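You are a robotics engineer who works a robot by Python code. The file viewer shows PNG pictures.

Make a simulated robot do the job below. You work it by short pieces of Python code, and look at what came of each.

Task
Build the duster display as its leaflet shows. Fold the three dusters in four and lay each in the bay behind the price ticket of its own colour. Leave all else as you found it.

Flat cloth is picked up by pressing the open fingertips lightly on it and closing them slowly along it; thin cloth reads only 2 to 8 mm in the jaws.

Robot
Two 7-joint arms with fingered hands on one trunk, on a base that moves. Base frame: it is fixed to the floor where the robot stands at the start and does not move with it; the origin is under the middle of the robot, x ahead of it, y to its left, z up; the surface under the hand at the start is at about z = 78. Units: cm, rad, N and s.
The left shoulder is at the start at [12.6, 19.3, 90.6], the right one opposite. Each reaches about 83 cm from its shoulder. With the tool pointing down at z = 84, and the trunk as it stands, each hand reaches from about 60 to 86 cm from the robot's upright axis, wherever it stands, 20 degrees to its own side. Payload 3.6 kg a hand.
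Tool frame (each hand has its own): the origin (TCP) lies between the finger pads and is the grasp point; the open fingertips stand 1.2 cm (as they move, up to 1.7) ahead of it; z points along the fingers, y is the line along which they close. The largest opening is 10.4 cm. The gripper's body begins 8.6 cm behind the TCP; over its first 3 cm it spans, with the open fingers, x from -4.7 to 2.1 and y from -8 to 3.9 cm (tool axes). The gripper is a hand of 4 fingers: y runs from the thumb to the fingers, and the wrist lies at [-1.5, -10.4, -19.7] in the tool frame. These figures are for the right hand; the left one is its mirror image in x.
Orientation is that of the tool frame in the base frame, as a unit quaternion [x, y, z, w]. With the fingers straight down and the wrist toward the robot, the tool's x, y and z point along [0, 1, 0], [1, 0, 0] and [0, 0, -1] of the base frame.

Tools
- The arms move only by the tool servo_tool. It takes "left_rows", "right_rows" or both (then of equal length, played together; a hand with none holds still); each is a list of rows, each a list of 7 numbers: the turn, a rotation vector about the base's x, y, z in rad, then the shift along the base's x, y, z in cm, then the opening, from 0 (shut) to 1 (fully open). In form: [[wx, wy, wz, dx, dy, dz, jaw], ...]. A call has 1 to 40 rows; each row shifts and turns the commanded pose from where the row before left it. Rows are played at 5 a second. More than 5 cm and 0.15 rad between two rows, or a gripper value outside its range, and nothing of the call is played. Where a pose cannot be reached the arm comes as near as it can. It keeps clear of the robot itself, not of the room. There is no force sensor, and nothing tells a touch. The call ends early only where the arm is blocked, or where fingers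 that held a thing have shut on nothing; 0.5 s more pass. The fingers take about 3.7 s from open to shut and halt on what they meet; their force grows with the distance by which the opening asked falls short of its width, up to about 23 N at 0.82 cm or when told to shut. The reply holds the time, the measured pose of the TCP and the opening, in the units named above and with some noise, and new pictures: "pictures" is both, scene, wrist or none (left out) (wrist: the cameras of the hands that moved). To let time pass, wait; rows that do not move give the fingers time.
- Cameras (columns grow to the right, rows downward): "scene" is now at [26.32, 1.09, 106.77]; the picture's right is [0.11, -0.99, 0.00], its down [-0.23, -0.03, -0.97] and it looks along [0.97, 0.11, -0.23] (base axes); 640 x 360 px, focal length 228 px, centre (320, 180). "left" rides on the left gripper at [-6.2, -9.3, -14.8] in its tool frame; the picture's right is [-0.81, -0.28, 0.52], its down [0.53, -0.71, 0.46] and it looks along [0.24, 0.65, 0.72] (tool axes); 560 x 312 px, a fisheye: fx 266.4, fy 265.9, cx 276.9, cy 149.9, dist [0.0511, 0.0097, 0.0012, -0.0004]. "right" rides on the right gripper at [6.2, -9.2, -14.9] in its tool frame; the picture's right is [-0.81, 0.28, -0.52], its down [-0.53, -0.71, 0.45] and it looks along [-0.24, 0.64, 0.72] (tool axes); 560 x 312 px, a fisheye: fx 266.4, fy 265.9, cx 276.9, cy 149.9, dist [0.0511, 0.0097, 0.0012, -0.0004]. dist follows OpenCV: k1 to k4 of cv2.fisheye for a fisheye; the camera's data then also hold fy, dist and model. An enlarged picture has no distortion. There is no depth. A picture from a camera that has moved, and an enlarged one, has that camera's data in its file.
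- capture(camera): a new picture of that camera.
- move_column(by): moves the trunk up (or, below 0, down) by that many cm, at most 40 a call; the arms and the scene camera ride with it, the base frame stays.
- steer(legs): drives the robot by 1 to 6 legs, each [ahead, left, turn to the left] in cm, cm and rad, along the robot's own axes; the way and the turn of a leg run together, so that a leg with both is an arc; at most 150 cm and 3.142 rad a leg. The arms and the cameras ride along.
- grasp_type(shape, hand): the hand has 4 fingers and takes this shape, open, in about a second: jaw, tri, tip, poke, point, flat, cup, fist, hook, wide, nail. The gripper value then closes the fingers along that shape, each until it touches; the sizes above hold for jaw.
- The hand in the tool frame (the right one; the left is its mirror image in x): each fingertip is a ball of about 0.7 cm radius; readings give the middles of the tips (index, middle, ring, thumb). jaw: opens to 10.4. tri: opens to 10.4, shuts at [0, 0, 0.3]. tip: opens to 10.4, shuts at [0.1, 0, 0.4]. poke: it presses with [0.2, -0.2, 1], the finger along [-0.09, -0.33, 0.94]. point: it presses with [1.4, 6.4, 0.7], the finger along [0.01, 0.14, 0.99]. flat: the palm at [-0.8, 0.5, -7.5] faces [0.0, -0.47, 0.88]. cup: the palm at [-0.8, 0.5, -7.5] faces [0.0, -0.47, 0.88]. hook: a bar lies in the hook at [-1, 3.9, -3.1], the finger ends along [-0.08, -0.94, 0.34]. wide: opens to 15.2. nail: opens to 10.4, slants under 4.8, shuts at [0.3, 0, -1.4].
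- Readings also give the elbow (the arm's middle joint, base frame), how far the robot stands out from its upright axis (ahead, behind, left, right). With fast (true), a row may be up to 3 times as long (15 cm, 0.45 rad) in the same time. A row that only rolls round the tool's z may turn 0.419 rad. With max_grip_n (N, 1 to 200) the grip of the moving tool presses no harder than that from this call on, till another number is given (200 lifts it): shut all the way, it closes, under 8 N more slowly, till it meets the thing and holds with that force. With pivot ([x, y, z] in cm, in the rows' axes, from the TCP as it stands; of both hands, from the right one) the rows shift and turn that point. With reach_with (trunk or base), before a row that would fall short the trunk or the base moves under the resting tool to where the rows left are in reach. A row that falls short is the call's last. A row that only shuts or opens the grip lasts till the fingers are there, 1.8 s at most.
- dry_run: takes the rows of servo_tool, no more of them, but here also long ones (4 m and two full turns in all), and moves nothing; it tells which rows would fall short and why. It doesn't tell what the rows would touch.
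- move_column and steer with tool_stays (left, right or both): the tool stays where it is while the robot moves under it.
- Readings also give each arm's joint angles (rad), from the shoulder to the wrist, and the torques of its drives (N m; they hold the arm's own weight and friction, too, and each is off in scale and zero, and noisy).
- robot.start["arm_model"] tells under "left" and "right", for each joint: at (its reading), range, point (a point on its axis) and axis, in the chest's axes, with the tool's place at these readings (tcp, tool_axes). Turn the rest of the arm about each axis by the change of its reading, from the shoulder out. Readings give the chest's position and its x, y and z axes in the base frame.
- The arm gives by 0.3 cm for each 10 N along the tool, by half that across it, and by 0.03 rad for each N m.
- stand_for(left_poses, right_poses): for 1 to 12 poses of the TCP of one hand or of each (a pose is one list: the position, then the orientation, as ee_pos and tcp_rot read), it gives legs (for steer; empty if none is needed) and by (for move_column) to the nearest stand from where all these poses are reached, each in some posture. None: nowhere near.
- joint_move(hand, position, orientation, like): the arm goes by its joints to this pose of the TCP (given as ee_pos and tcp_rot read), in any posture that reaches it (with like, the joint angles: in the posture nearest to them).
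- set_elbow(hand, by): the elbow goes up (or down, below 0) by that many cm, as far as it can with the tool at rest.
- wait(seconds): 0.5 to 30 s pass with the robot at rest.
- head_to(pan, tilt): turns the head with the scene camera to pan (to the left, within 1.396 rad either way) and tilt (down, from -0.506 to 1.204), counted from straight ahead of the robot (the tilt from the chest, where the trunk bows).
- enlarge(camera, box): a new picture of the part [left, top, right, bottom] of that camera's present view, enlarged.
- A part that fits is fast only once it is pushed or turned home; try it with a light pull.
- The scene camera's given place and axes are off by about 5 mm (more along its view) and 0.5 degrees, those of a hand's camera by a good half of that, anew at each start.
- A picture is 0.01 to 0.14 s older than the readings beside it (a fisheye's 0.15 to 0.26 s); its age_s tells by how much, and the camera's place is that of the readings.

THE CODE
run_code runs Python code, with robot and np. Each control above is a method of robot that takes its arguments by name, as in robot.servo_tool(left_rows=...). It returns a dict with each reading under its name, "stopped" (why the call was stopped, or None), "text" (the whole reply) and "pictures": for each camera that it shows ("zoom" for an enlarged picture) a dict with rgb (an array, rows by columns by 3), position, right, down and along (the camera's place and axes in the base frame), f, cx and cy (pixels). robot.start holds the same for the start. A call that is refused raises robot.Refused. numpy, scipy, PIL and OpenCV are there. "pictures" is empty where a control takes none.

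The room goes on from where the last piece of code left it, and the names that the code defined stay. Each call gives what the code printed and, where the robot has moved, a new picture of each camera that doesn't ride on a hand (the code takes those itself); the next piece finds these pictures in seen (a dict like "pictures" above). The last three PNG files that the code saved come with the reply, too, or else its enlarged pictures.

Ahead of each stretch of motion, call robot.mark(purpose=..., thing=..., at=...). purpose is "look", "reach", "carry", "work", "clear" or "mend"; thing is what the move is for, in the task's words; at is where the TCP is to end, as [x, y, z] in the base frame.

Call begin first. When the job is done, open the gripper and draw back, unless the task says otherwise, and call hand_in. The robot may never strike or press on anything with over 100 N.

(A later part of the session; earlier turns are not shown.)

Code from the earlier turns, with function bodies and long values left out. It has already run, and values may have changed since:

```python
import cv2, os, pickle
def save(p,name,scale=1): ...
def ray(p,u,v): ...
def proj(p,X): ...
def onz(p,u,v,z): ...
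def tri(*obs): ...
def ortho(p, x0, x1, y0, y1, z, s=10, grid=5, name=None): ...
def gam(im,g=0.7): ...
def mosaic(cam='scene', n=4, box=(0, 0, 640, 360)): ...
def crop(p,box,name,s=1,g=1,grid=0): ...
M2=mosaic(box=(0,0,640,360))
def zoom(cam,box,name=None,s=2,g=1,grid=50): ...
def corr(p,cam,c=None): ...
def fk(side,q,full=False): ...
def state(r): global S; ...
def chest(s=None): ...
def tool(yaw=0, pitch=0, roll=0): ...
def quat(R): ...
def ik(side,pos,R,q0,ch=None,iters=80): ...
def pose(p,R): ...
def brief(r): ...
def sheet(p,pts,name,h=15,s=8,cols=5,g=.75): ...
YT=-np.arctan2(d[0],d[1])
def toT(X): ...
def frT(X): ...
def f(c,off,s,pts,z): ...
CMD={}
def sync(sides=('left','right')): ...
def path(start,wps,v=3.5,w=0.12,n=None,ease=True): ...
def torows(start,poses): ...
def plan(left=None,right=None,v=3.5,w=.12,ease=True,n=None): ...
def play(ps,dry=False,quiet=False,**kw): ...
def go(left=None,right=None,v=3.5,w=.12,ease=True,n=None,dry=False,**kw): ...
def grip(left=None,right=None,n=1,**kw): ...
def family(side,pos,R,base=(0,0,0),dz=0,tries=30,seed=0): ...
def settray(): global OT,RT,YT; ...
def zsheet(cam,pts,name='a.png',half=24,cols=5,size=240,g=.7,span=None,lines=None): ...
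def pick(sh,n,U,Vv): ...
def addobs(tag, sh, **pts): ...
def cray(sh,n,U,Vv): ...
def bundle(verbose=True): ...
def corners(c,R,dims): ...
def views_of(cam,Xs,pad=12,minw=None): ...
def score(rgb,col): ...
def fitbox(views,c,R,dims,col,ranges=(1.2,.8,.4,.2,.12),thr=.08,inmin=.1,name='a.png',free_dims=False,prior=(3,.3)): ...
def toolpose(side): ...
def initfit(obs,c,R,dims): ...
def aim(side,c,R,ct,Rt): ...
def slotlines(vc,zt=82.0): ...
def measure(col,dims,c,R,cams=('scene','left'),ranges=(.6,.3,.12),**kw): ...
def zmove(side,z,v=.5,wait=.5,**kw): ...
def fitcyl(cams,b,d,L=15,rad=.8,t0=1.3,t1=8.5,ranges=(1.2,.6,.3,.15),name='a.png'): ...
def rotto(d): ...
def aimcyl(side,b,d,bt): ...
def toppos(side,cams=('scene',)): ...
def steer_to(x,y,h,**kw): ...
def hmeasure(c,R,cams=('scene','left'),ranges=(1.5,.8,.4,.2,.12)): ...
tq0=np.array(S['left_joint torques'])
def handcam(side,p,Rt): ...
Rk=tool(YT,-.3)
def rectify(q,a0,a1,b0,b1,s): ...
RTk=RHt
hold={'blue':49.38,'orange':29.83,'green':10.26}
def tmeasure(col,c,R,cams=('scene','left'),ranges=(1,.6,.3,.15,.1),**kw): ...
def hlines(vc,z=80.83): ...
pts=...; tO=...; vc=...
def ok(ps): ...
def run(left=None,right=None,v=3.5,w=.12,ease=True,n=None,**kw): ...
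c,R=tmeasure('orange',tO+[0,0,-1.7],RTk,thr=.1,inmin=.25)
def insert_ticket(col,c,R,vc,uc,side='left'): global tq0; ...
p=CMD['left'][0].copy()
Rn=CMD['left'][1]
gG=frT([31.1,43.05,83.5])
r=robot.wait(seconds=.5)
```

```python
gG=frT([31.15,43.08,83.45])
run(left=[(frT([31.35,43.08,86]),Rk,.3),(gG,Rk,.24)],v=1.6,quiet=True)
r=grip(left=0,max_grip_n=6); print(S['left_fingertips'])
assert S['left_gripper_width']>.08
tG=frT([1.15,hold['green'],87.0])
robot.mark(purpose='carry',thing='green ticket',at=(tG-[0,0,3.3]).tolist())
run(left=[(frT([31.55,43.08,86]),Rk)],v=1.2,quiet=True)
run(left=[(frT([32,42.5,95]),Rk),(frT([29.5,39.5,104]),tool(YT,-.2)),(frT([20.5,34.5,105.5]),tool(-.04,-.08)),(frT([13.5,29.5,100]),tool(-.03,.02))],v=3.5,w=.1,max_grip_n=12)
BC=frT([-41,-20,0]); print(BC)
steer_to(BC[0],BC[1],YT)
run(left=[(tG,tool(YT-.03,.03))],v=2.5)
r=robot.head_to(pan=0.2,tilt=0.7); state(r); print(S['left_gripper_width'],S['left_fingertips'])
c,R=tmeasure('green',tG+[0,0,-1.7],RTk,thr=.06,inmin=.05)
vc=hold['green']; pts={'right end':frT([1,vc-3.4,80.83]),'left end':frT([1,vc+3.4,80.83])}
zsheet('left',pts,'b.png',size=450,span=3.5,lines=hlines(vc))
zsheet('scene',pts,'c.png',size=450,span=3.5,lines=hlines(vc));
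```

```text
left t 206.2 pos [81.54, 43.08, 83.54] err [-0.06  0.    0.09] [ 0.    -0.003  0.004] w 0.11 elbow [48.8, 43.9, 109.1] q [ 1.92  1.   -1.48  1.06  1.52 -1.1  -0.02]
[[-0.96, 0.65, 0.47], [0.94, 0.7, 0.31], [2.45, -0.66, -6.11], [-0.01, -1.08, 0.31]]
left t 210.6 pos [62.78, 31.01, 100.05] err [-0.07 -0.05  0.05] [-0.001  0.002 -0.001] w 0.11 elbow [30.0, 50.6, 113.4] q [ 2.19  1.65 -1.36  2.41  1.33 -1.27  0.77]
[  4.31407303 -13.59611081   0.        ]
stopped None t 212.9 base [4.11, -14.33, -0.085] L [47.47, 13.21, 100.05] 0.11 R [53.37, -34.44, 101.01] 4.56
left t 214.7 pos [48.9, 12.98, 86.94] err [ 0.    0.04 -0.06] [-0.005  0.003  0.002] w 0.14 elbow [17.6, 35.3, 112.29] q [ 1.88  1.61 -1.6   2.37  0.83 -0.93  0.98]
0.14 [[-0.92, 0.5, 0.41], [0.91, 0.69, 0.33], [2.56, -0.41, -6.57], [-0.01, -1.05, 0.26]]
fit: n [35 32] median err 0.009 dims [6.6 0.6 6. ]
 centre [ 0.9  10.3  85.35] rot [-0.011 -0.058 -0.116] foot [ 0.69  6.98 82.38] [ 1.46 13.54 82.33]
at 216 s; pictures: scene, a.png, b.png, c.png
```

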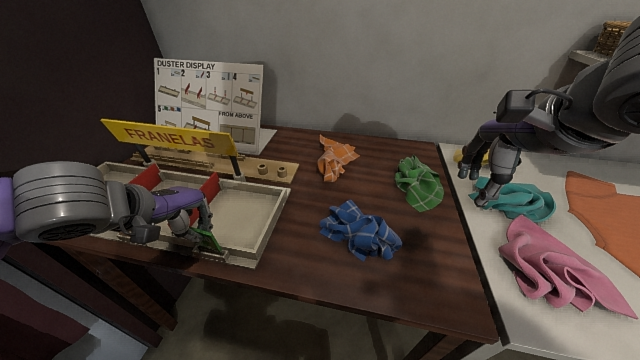

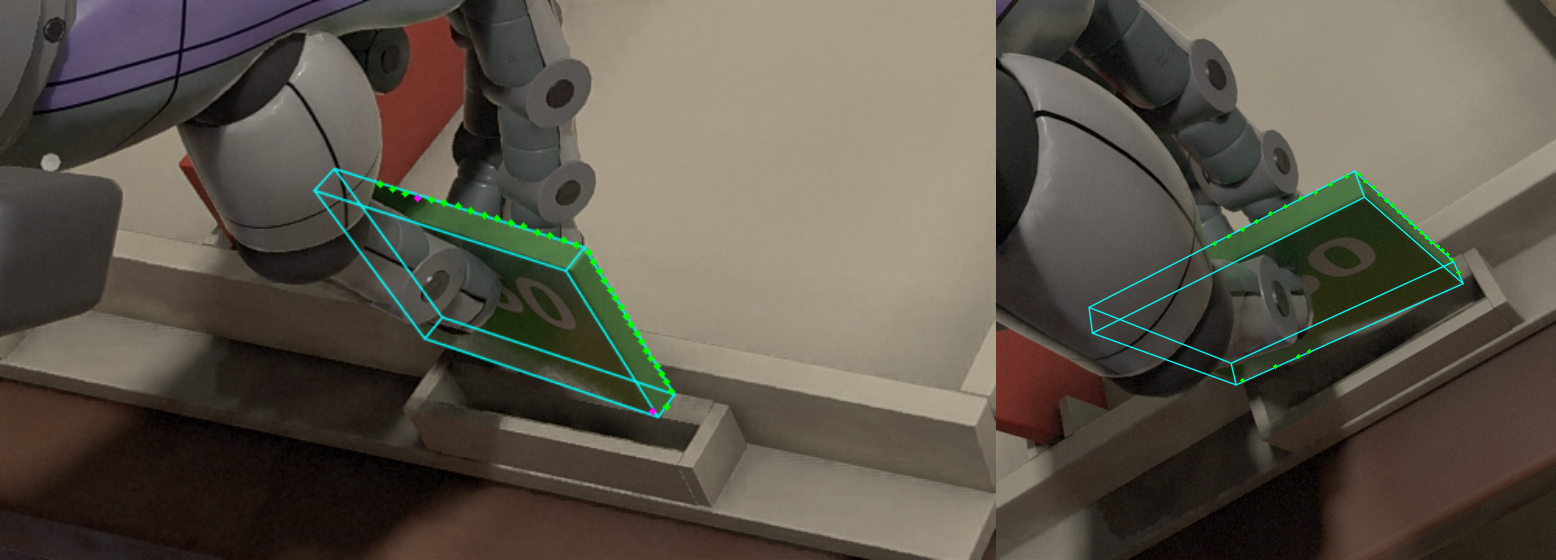

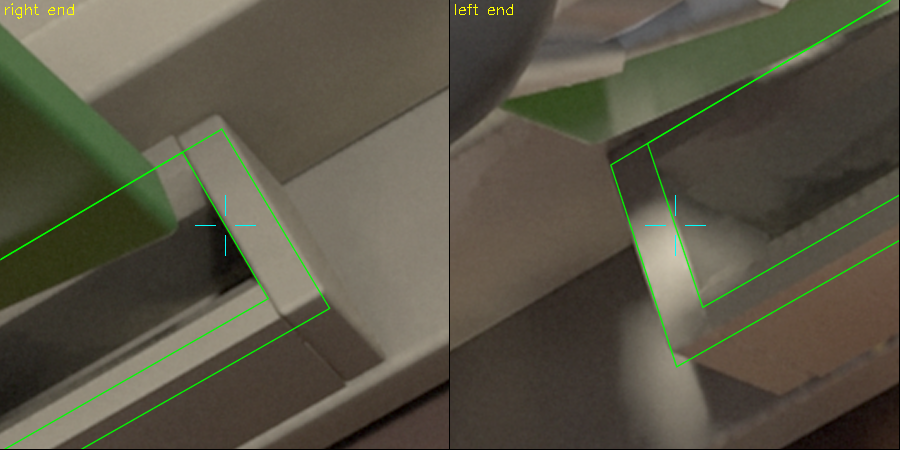

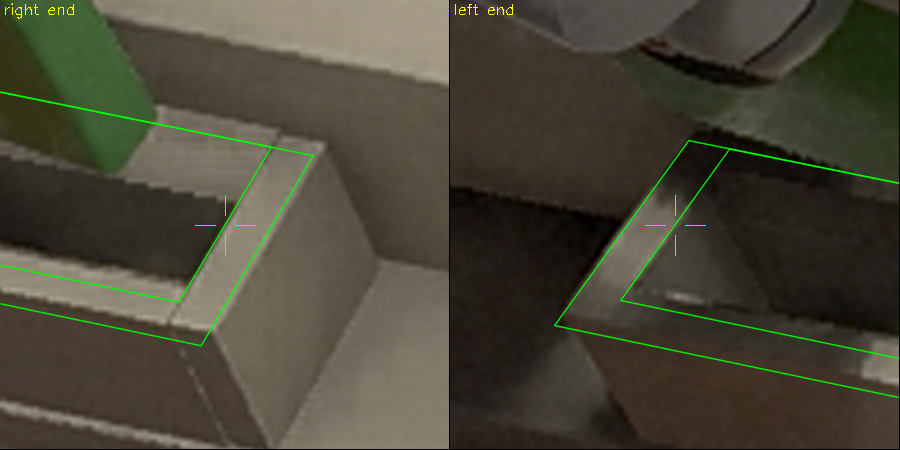

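```python
insert_ticket('green',c,R,10.28,1.02)
```

```text
left t 218.0 pos [49.08, 12.89, 84.82] err [-0.03 -0.03 -0.01] [-0.001  0.001 -0.   ] w 0.11 elbow [20.1, 34.8, 111.5] q [ 1.84  1.53 -1.61  2.35  0.77 -1.04  1.14]
cmd z 83.18  meas 83.62  err [ 0.07 -0.05  0.44] tq [-2.2  0.2 -2.5 -0.2  0.5 -0.3 -0. ] w 0.14
expected stop 83.63394888841715
at 220 s; pictures: scene, a.png, b.png
```

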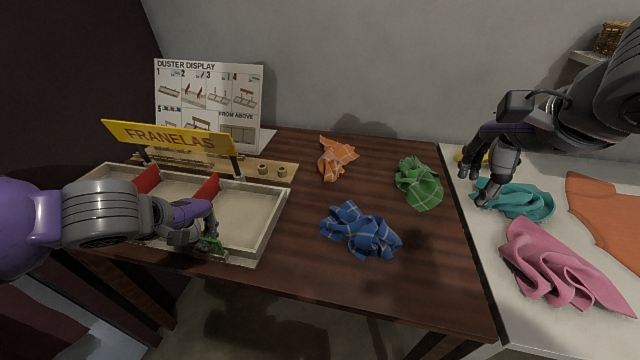

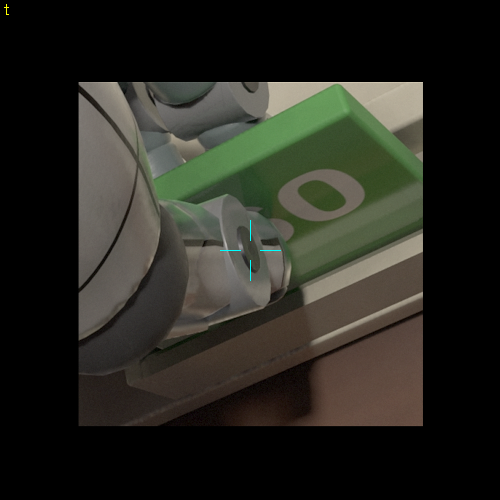

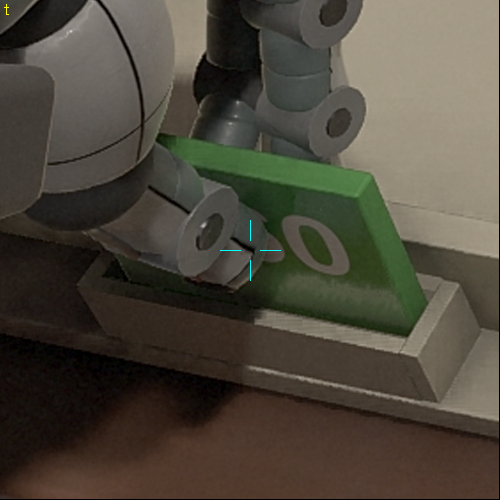

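```python
p=CMD['left'][0].copy(); Rn=CMD['left'][1]; p[2]=83.65
robot.mark(purpose='clear',thing='green ticket',at=(p+[0,0,6]).tolist())
go(left=[(p,Rn,0)],n=1,quiet=True); grip(left=.25,quiet=True)
run(left=[(p+[.3,0,4.5],Rn,.3),(frT([5,2,95]),tool(YT-.2,.1),.45)],v=3)
r=robot.wait(seconds=.5); state(r)
Z1=corr(zoom('scene',[305,190,415,272],'a.png',s=2,g=.65),'scene')
crop(M2,(1080,600,1540,870),'b.png',s=2.8,g=.65,grid=50)
save(robot.capture(camera='left')['pictures']['left'],'c.png',2)
```

```text
left t 223.3 pos [52.05, 4.32, 95.06] err [ 0.02 -0.06  0.06] [-0.001 -0.001 -0.001] w 4.51 elbow [24.7, 33.5, 112.7] q [ 2.07  1.38 -1.49  2.39  1.01 -1.1   0.93]
at 224 s; pictures: scene, a.png, b.png, c.png
```

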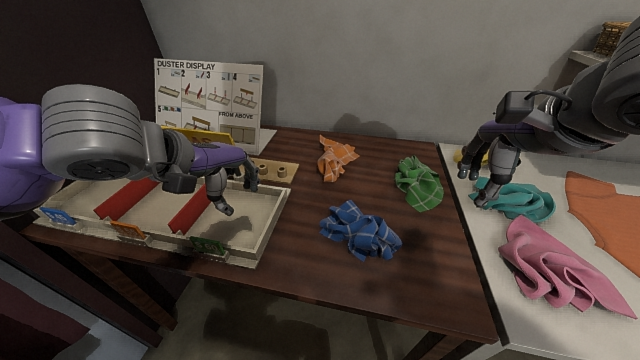

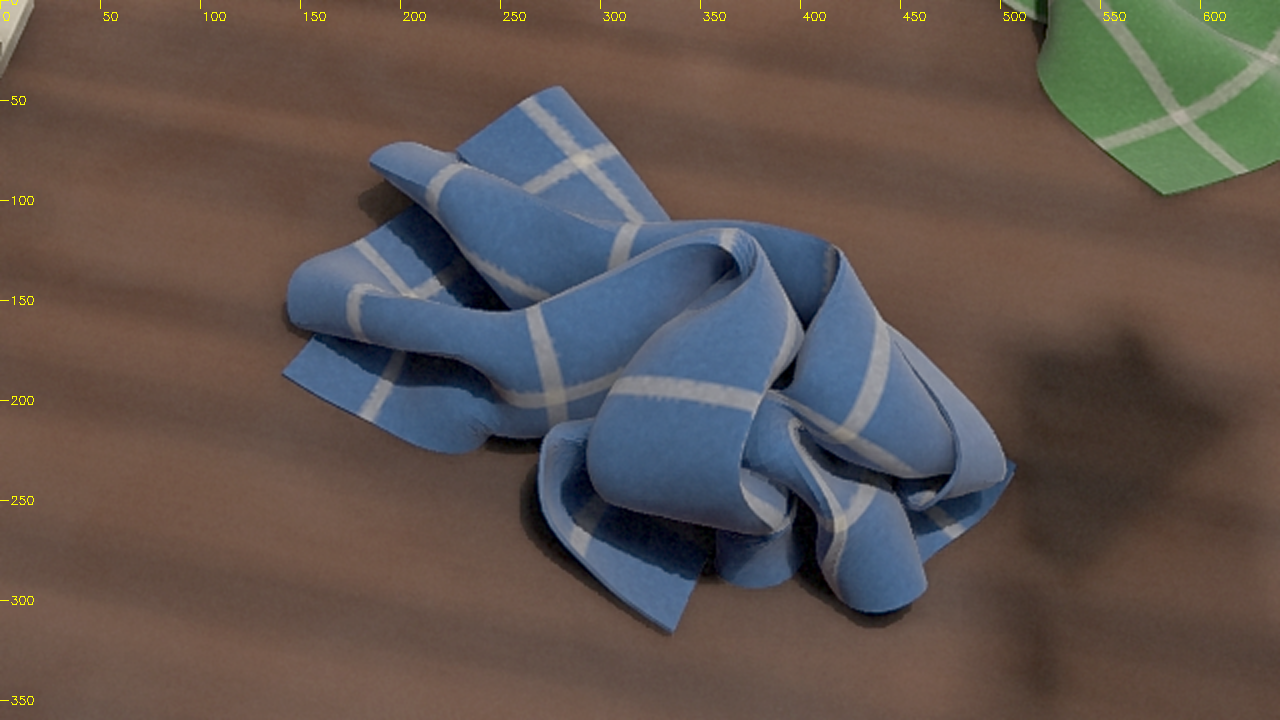

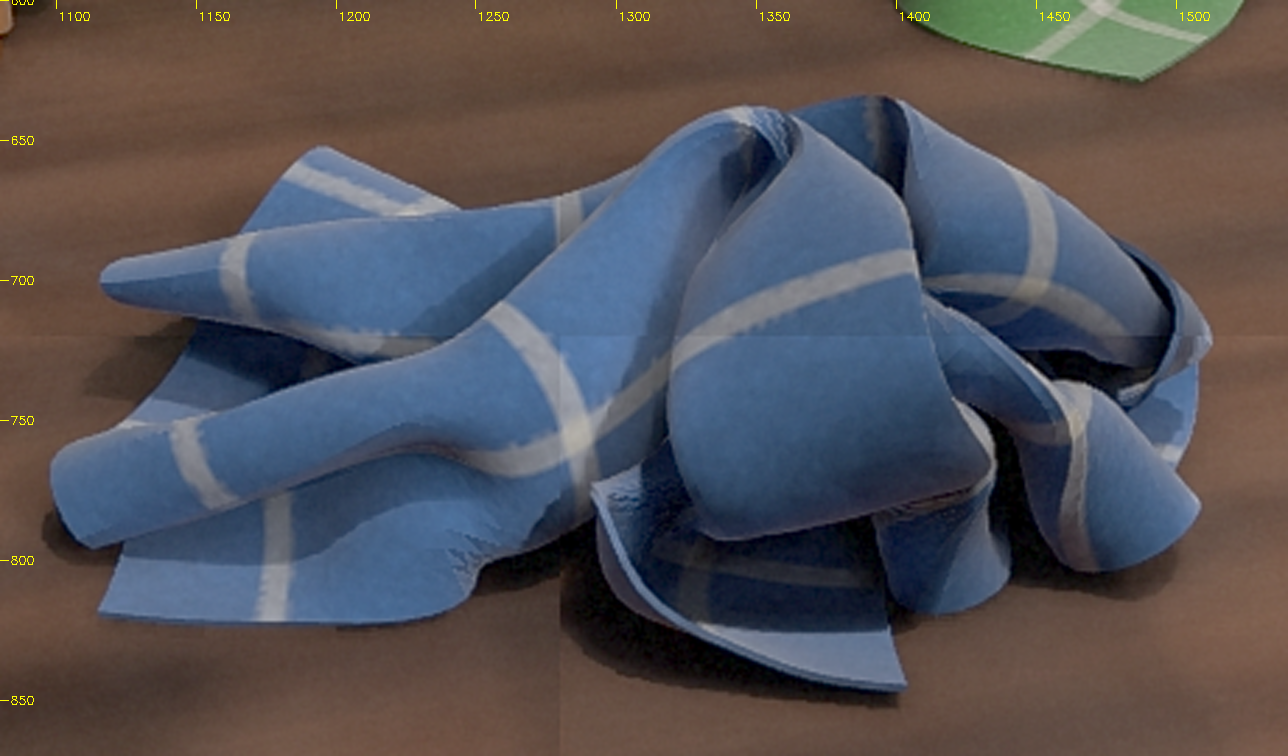

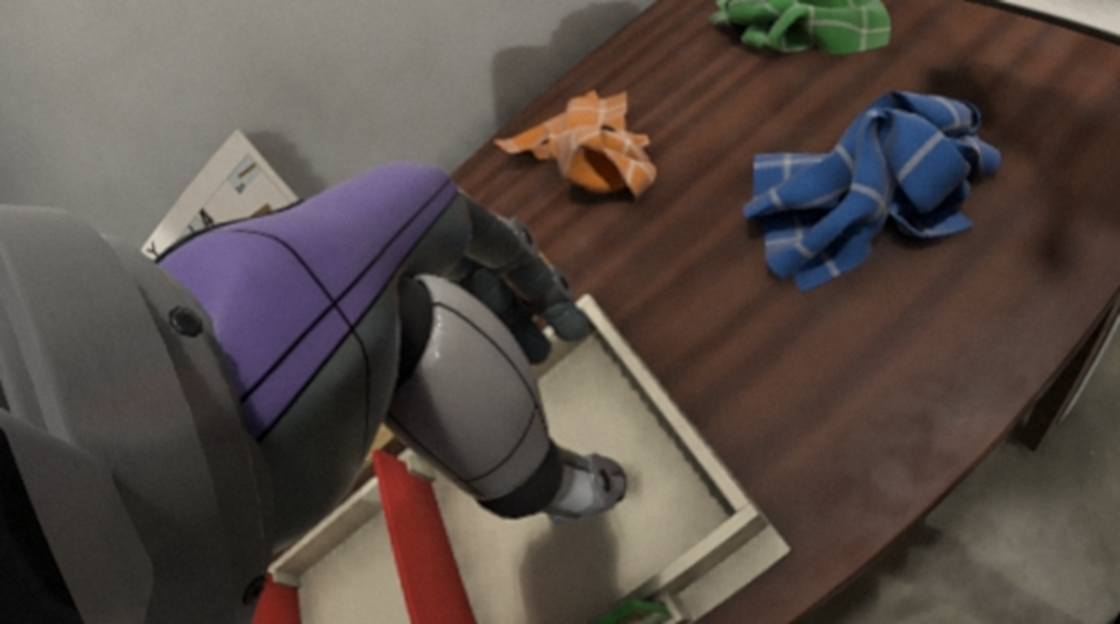

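```python
ZT=78.05
def orthoT(p,u0,u1,v0,v1,z=ZT+.2,s=20,grid=5,name='a.png',g=.65,marks=None):
    H=int((u1-u0)*s); W=int((v1-v0)*s)
    us=u1-(np.arange(H)+.5)/s; vs=v1-(np.arange(W)+.5)/s
    X=frT(np.stack(np.broadcast_arrays(us[:,None],vs[None,:],z),-1).astype(float))
    uv=(proj(p,X)-.5).astype(np.float32)
    im=gam(cv2.remap(p['rgb'],uv[...,0],uv[...,1],cv2.INTER_CUBIC),g); ov=im.copy()
    U=np.arange(np.ceil(u0/grid)*grid,u1+1e-6,grid); Vv=np.arange(np.ceil(v0/grid)*grid,v1+1e-6,grid)
    for x in U: r=int((u1-x)*s); cv2.line(ov,(0,r),(W,r),(255,255,255),1)
    for y in Vv: c=int((v1-y)*s); cv2.line(ov,(c,0),(c,H),(255,255,255),1)
    im=cv2.addWeighted(ov,.25,im,.75,0)
    for x in U: cv2.putText(im,'%g'%x,(2,int((u1-x)*s)-2),0,.45,(255,255,0),1)
    for y in Vv: cv2.putText(im,'%g'%y,(int((v1-y)*s)+2,12),0,.45,(0,255,255),1)
    for m in(marks or []): cv2.circle(im,(int((v1-m[1])*s),int((u1-m[0])*s)),int(.7*s),(255,0,0),1)
    if name: save(im,name)
    return im
def look(u0,u1,v0,v1,cam='scene',z=ZT+.2,zt=None,**kw):
    X=frT([[a,b,c] for a in(u0,u1) for b in(v0,v1) for c in(z,zt or z)])
    q=views_of(cam,X,pad=3)[0]; orthoT(q,u0,u1,v0,v1,z,**kw); return q
c2=corr(M2,'scene')
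def m2(U,Vv): return (c2,1080+U/2.8,600+Vv/2.8)
for n,a,b in[('A',(283,375),(99,612)),('B',(560,87),(322,146)),('C',(675,630),(906,687)),('Cedge',(545,432),(592,486))]:
    X,e=tri((Z1,a[0]/2,a[1]/2),m2(*b)); print(n,toT(X),e,toT(onz(Z1,a[0]/2,a[1]/2,78.3)))
orthoT(Z1,0,32,-40,-4,s=28,name='a.png')
zoom('left',[360,35,510,155],'b.png',s=2,g=.6);
```

```text
A [ 12.57 -11.35  78.25] [0.03, 0.03] [ 12.52 -11.38  78.3 ]
B [ 23.97 -17.74  79.85] [0.07, 0.07] [ 25.48 -17.78  78.3 ]
C [  6.96 -22.62  78.36] [0.01, 0.01] [  6.98 -22.63  78.3 ]
Cedge [ 10.6  -18.79  80.45] [0.02, 0.02] [ 12.17 -18.78  78.3 ]
at 224 s; pictures: a.png, b.png
```

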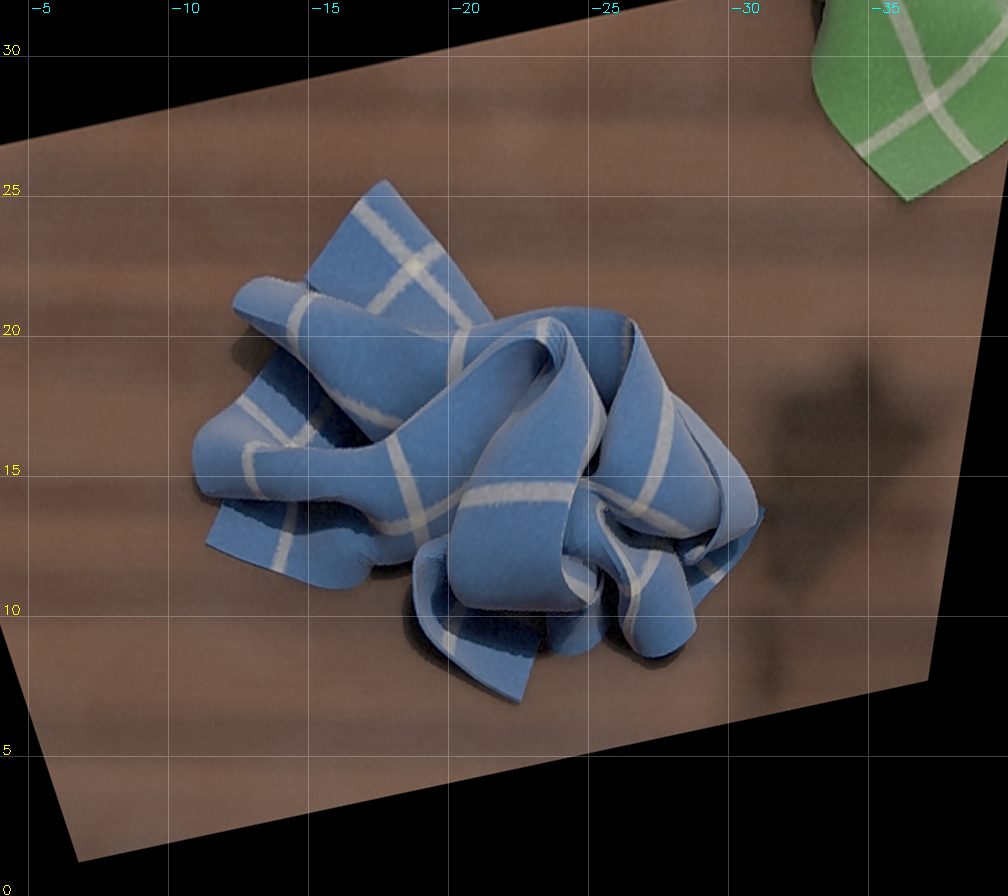

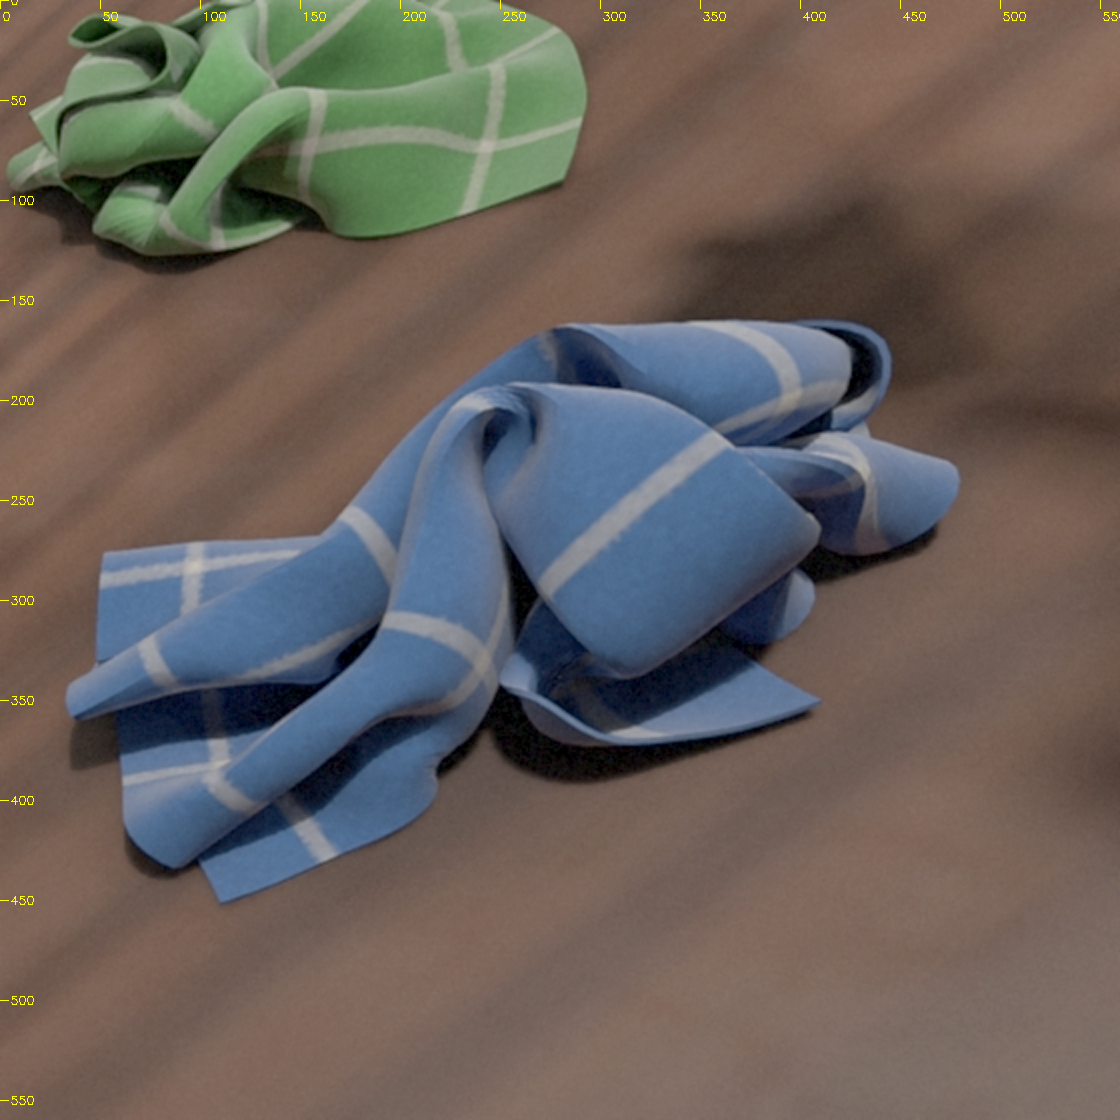

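```python
def T(u,v,z): return frT([u,v,z])
def RTool(yaw=0,pitch=0,roll=0): return tool(YT+yaw,pitch,roll)
def where():
    for s in('left','right'): print(s,toT(S[s+'_ee_pos']),'w',S[s+'_gripper_width'],'elbow',toT(S[s+'_elbow']))
g=T(23.1,-17.8,78.95)
robot.mark(purpose='reach',thing='blue duster',at=g.tolist())
run(right=[(T(20,-22,93),RTool(0),.35),(g+[0,0,5],RTool(0),.28),(g+[0,0,2.5],RTool(0),.28)],v=3.5)
r=robot.wait(seconds=.5); state(r)
Rz=corr(zoom('right',[190,130,340,280],'a.png',s=1.6,g=.6),'right')
print(proj(Rz,T(23.97,-17.74,79.85)),proj(Rz,T(20.9,-17.9,78.3)),proj(Rz,T(25.2,-17.7,78.1)))
```

```text
right t 226.5 pos [68.39, -16.84, 81.47] err [0.02 0.05 0.02] [ 0.003 -0.    -0.001] w 3.02 elbow [40.4, -40.0, 106.0] q [ 1.9   0.2  -1.62  1.28 -2.37  1.17 -1.86]
[289.45421674 224.957864  ] [218.60394291 370.60816466] [268.53428829 206.62739858]
at 227 s; pictures: scene, a.png
```

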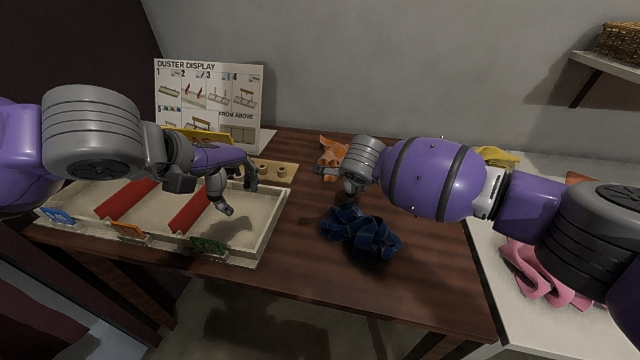

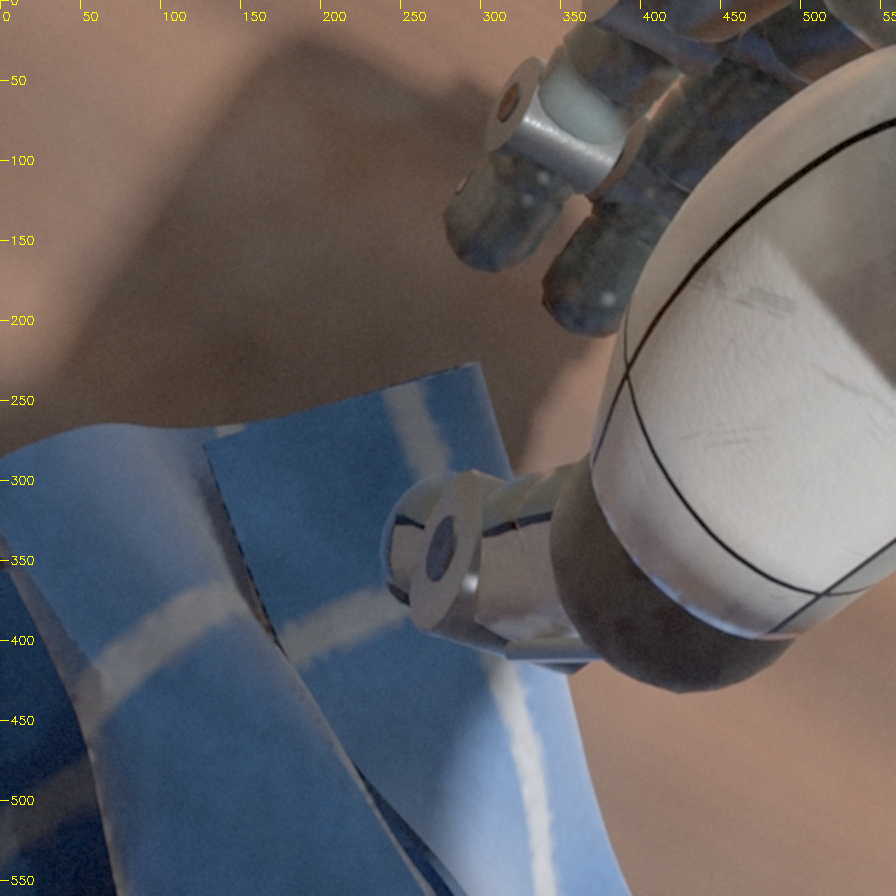

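```python
X,e=tri((Rz,205/1.6,447/1.6),(Z1,457/2,153/2)); print('Bt',toT(X),e); Bt=X
X,e=tri((Rz,478/1.6,362/1.6),(Z1,562/2,87/2)); print('apex',toT(X),e)
X,e=tri((Rz,283/1.6,655/1.6),(Z1,525/2,190/2)); print('edge line',toT(X),e)
zsheet('left',{'B':Bt},'a.png',size=700,span=9,g=.55)
zsheet('right',{'B':Bt},'b.png',size=700,span=6,g=.55)
save(gam(robot.capture(camera='right')['pictures']['right']['rgb'],.6),'c.png',2)
```

```text
Bt [ 21.41 -15.05  78.92] [0.1, 0.1]
apex [ 23.98 -17.9   79.87] [0.07, 0.07]
edge line [ 19.44 -17.09  79.65] [0.19, 0.19]
at 227 s; pictures: a.png, b.png, c.png
```

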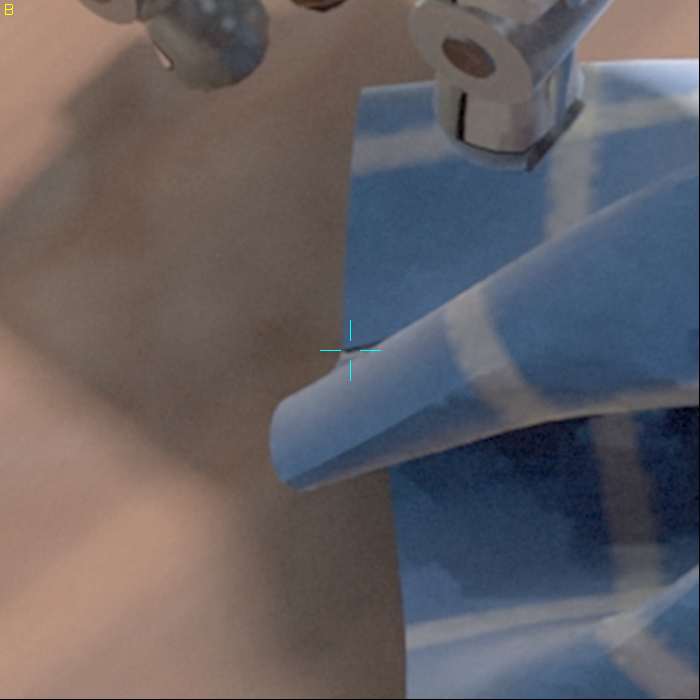

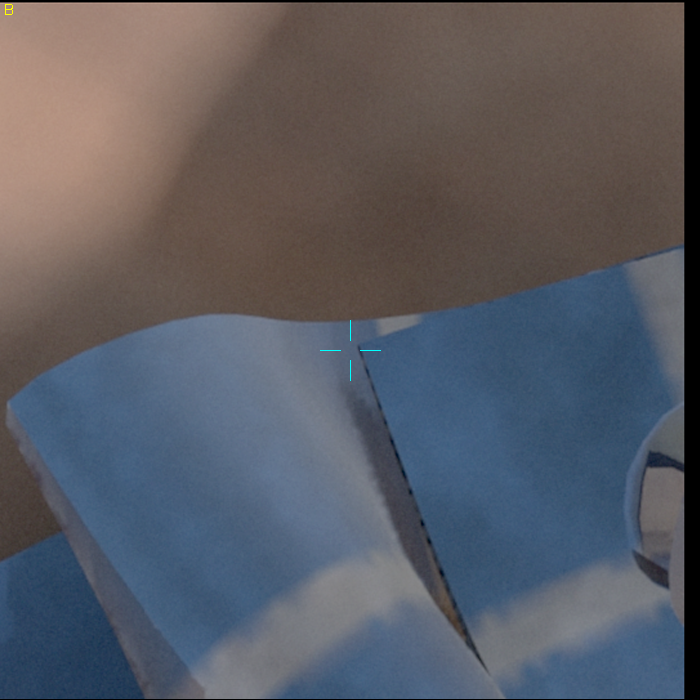

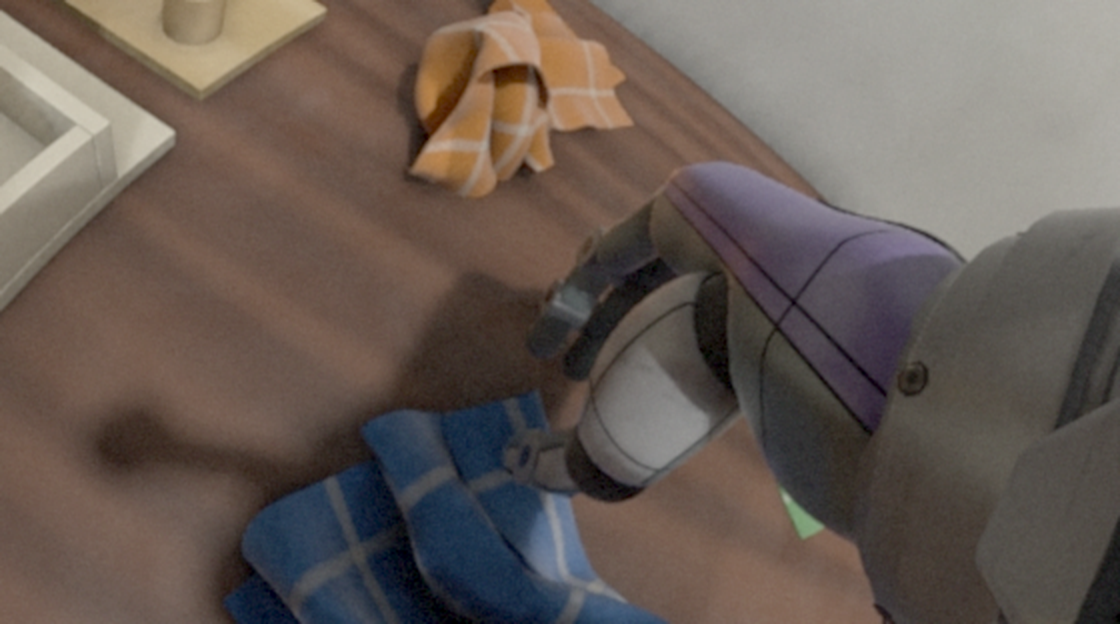

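```python
g=T(20.85,-17.5,79.25); Rb=RTool(.8,-.05)
robot.mark(purpose='reach',thing='blue duster corner',at=g.tolist())
run(right=[(g+[0.4,0.3,2.6],Rb,.24),(g,Rb,.23)],v=1.2,w=.14)
r=grip(right=0,max_grip_n=12); print(S['right_fingertips'])
r=robot.wait(seconds=.5); state(r); print(S['right_gripper_width'])
zsheet('right',{'B':g},'a.png',size=600,span=7,g=.55)
zsheet('left',{'B':g},'b.png',size=600,span=10,g=.55);
```

```text
right t 229.5 pos [66.16, -16.36, 79.46] err [0.01 0.04 0.21] [ 0.004 -0.005 -0.   ] w 2.55 elbow [39.4, -43.3, 105.5] q [ 1.87  0.31 -1.62  1.23 -1.87  0.79 -2.94]
right t 231.8 pos [66.18, -16.36, 79.4] err [0.03 0.04 0.15] [ 0.002 -0.004 -0.   ] w 0.0 elbow [39.4, -43.2, 105.5] q [ 1.87  0.3  -1.62  1.23 -1.87  0.79 -2.94]
[[1.0, 0.05, 0.41], [-1.33, -0.11, 0.36], [-2.52, -0.76, -6.1], [0.11, -0.39, 0.32]]
0.0
at 233 s; pictures: scene, a.png, b.png
```

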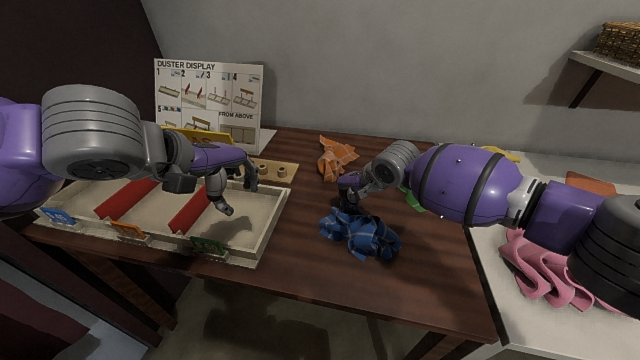

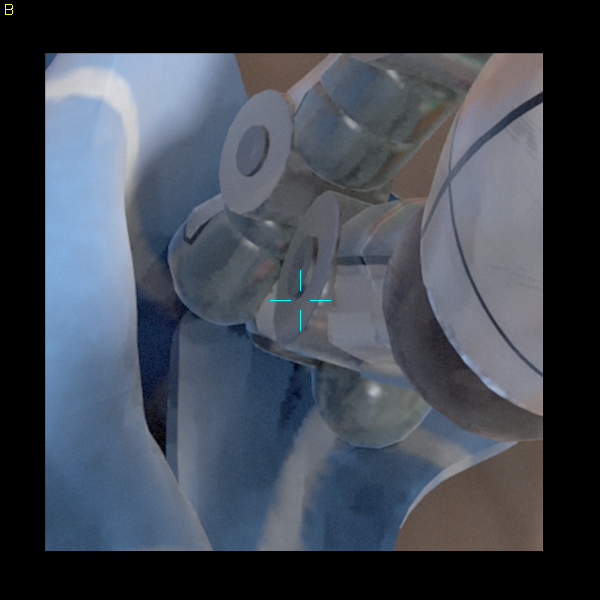

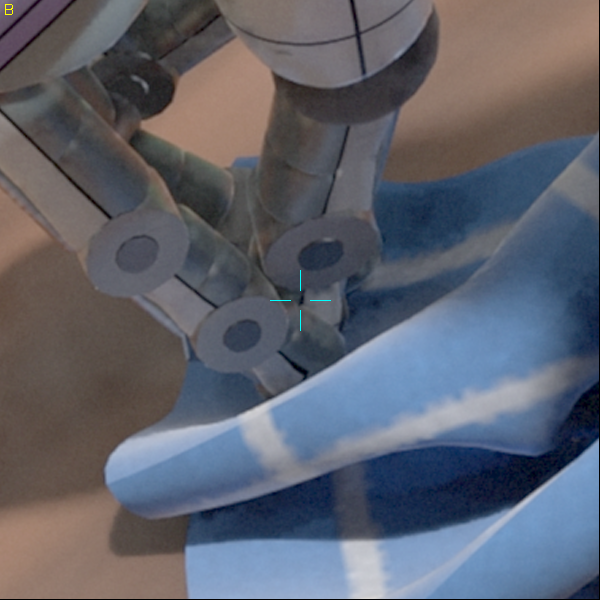

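```python
robot.mark(purpose='mend',thing='blue duster corner',at=g.tolist())
Rb=RTool(.8,.03)
run(right=[(g+[0,0,1.2],Rb,0),(g+[0,0,3],Rb,.1)],v=1.2,quiet=True)
grip(right=.36,quiet=True)
r=robot.wait(seconds=.5); state(r); print(S['right_fingertips'])
Rz=corr(zoom('right',[170,130,340,300],'a.png',s=1.6,g=.55),'right')
orthoT(Rz,12,28,-26,-10,z=78.6,s=45,grid=2,name='b.png',g=.55)
zsheet('left',{'B':g},'c.png',size=600,span=12,g=.55);
```

```text
[[0.9, 2.64, 0.35], [-0.86, 2.51, 0.46], [-2.47, -0.69, -5.53], [0.04, -2.72, 0.29]]
at 235 s; pictures: scene, a.png, b.png, c.png
```

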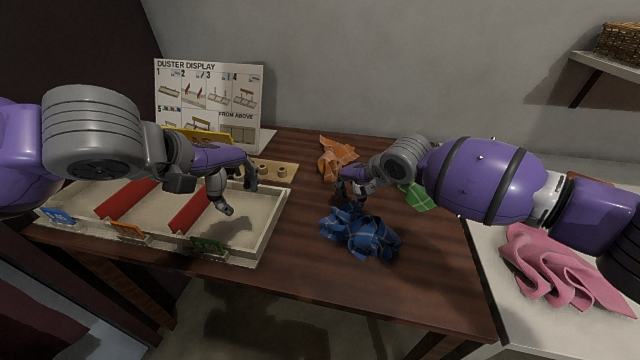

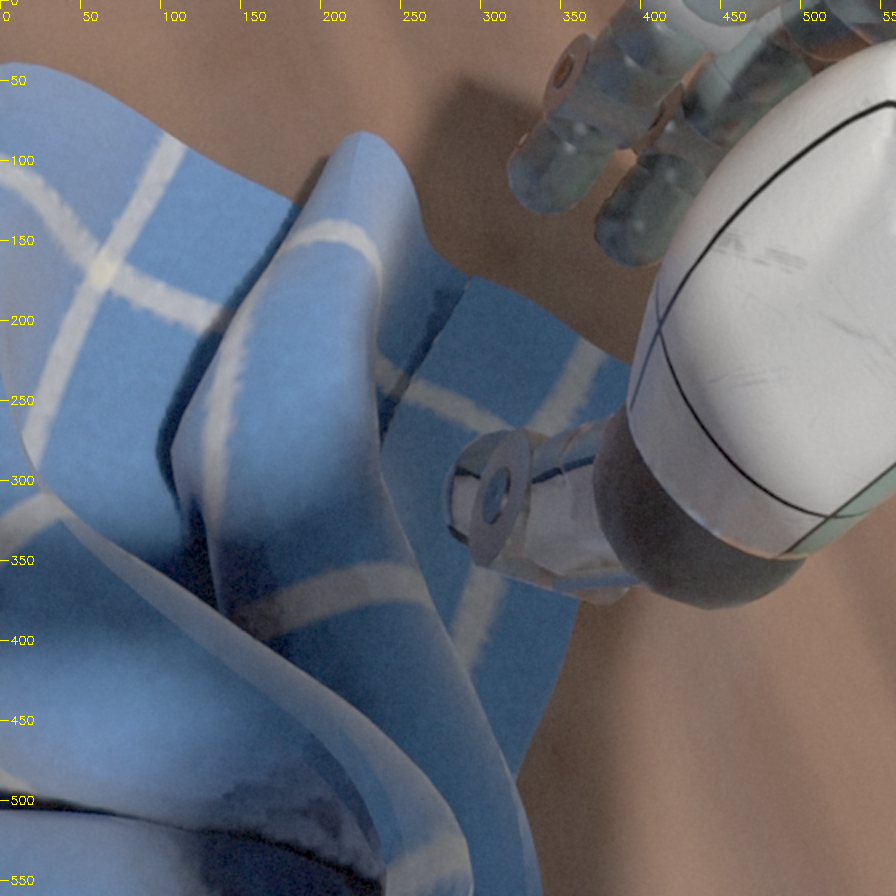

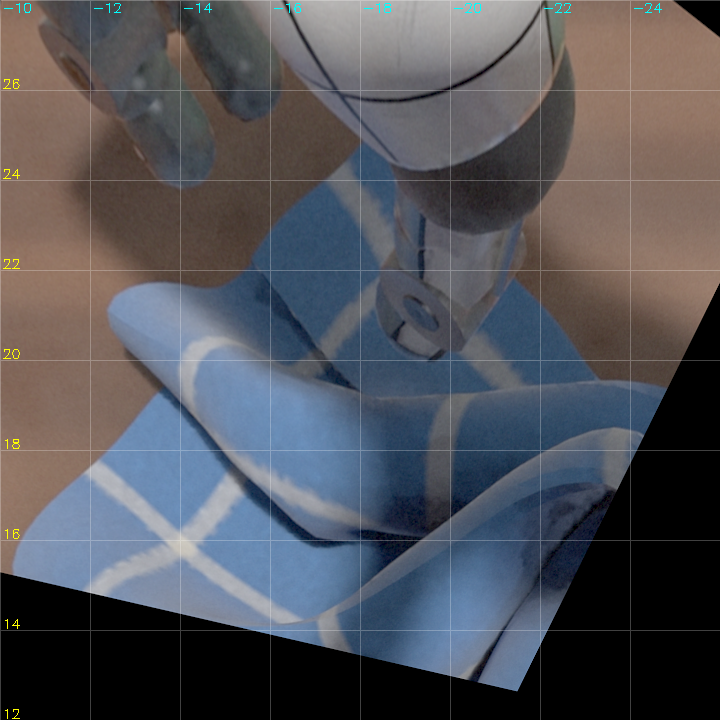

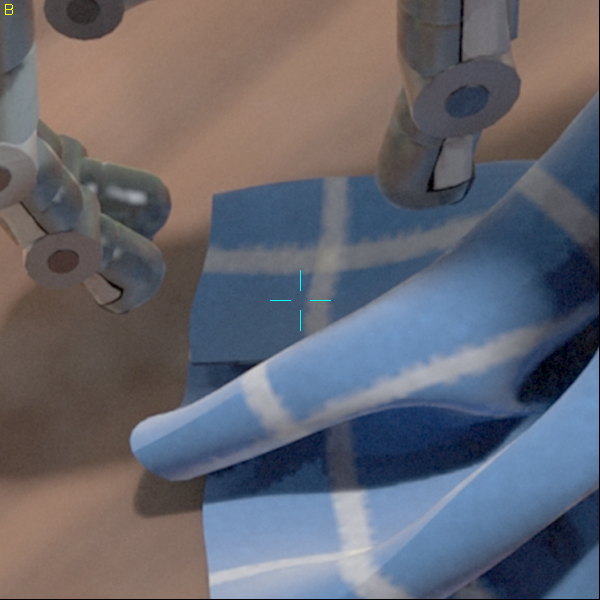

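```python
g=T(21.15,-18.45,79.15); Rb=RTool(.68,.055)
run(right=[(g+[0.3,0.2,1.8],Rb,.27),(g,Rb,.26)],v=1.0,w=.1)
print(S['right_fingertips'])
ps={'right':[(g,Rb,j) for j in np.linspace(.26,.12,5)[1:]]}
r=play(ps); print(S['right_fingertips'])
r=robot.wait(seconds=.5); state(r)
zsheet('right',{'B':g},'a.png',size=600,span=7,g=.55)
zsheet('left',{'B':g},'b.png',size=600,span=10,g=.55);
```

```text
right t 236.7 pos [66.46, -17.32, 79.39] err [0.09 0.05 0.24] [ 0.001 -0.005 -0.   ] w 2.63 elbow [38.3, -45.6, 104.7] q [ 1.84  0.39 -1.62  1.36 -2.11  0.72 -2.65]
[[0.96, 2.03, 0.38], [-0.95, 1.98, 0.42], [-2.47, -0.69, -5.53], [0.02, -1.82, 0.13]]
right t 238.5 pos [66.4, -17.35, 79.24] err [0.03 0.02 0.09] [ 0.001 -0.005 -0.   ] w 1.23 elbow [38.3, -45.7, 104.6] q [ 1.84  0.39 -1.62  1.36 -2.11  0.72 -2.65]
[[0.81, 0.96, 0.25], [-0.91, 1.01, 0.2], [-2.56, -0.45, -6.45], [0.01, -0.51, -0.07]]
at 239 s; pictures: scene, a.png, b.png
```

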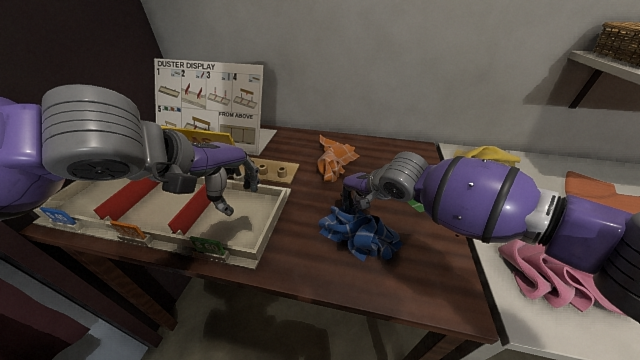

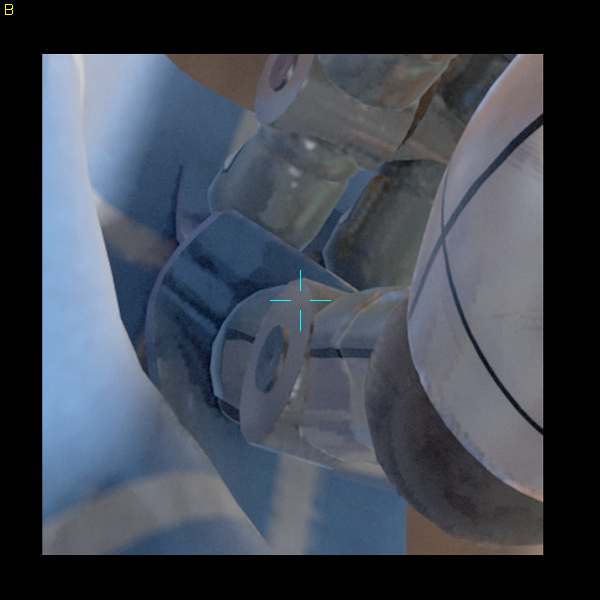

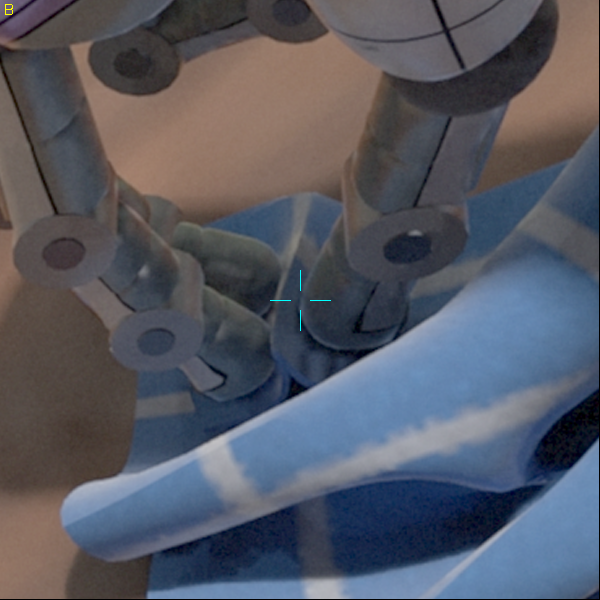

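```python
r=grip(right=0,max_grip_n=10); print(S['right_fingertips'])
robot.mark(purpose='work',thing='blue duster',at=T(22,-24,90).tolist())
run(right=[(g+[0,0,2],Rb),(T(22.5,-21,86),RTool(.5,.05))],v=1.5)
r=robot.wait(seconds=.5); state(r); print(S['right_fingertips'],S['right_gripper_width'])
zsheet('right',{'B':CMD['right'][0]-[0,0,1]},'a.png',size=600,span=8,g=.55)
zoom('left',[330,0,520,170],'b.png',s=1.6,g=.6);
```

```text
right t 240.3 pos [66.39, -17.36, 79.26] err [0.02 0.01 0.11] [ 0.    -0.003 -0.   ] w 0.7 elbow [38.3, -45.7, 104.6] q [ 1.84  0.39 -1.62  1.36 -2.11  0.72 -2.65]
[[0.8, 0.77, 0.33], [-0.86, 0.78, 0.2], [-2.49, -0.54, -6.37], [-0.02, -0.59, 0.11]]
right t 242.4 pos [67.54, -20.0, 86.01] err [0.04 0.03 0.01] [-0.001 -0.002  0.003] w 0.67 elbow [38.29, -47.4, 108.0] q [ 1.94  0.45 -1.57  1.46 -2.13  0.9  -2.46]
[[0.8, 0.77, 0.33], [-0.86, 0.78, 0.2], [-2.48, -0.47, -6.56], [-0.07, -0.54, -0.02]] 0.67
at 243 s; pictures: scene, a.png, b.png
```

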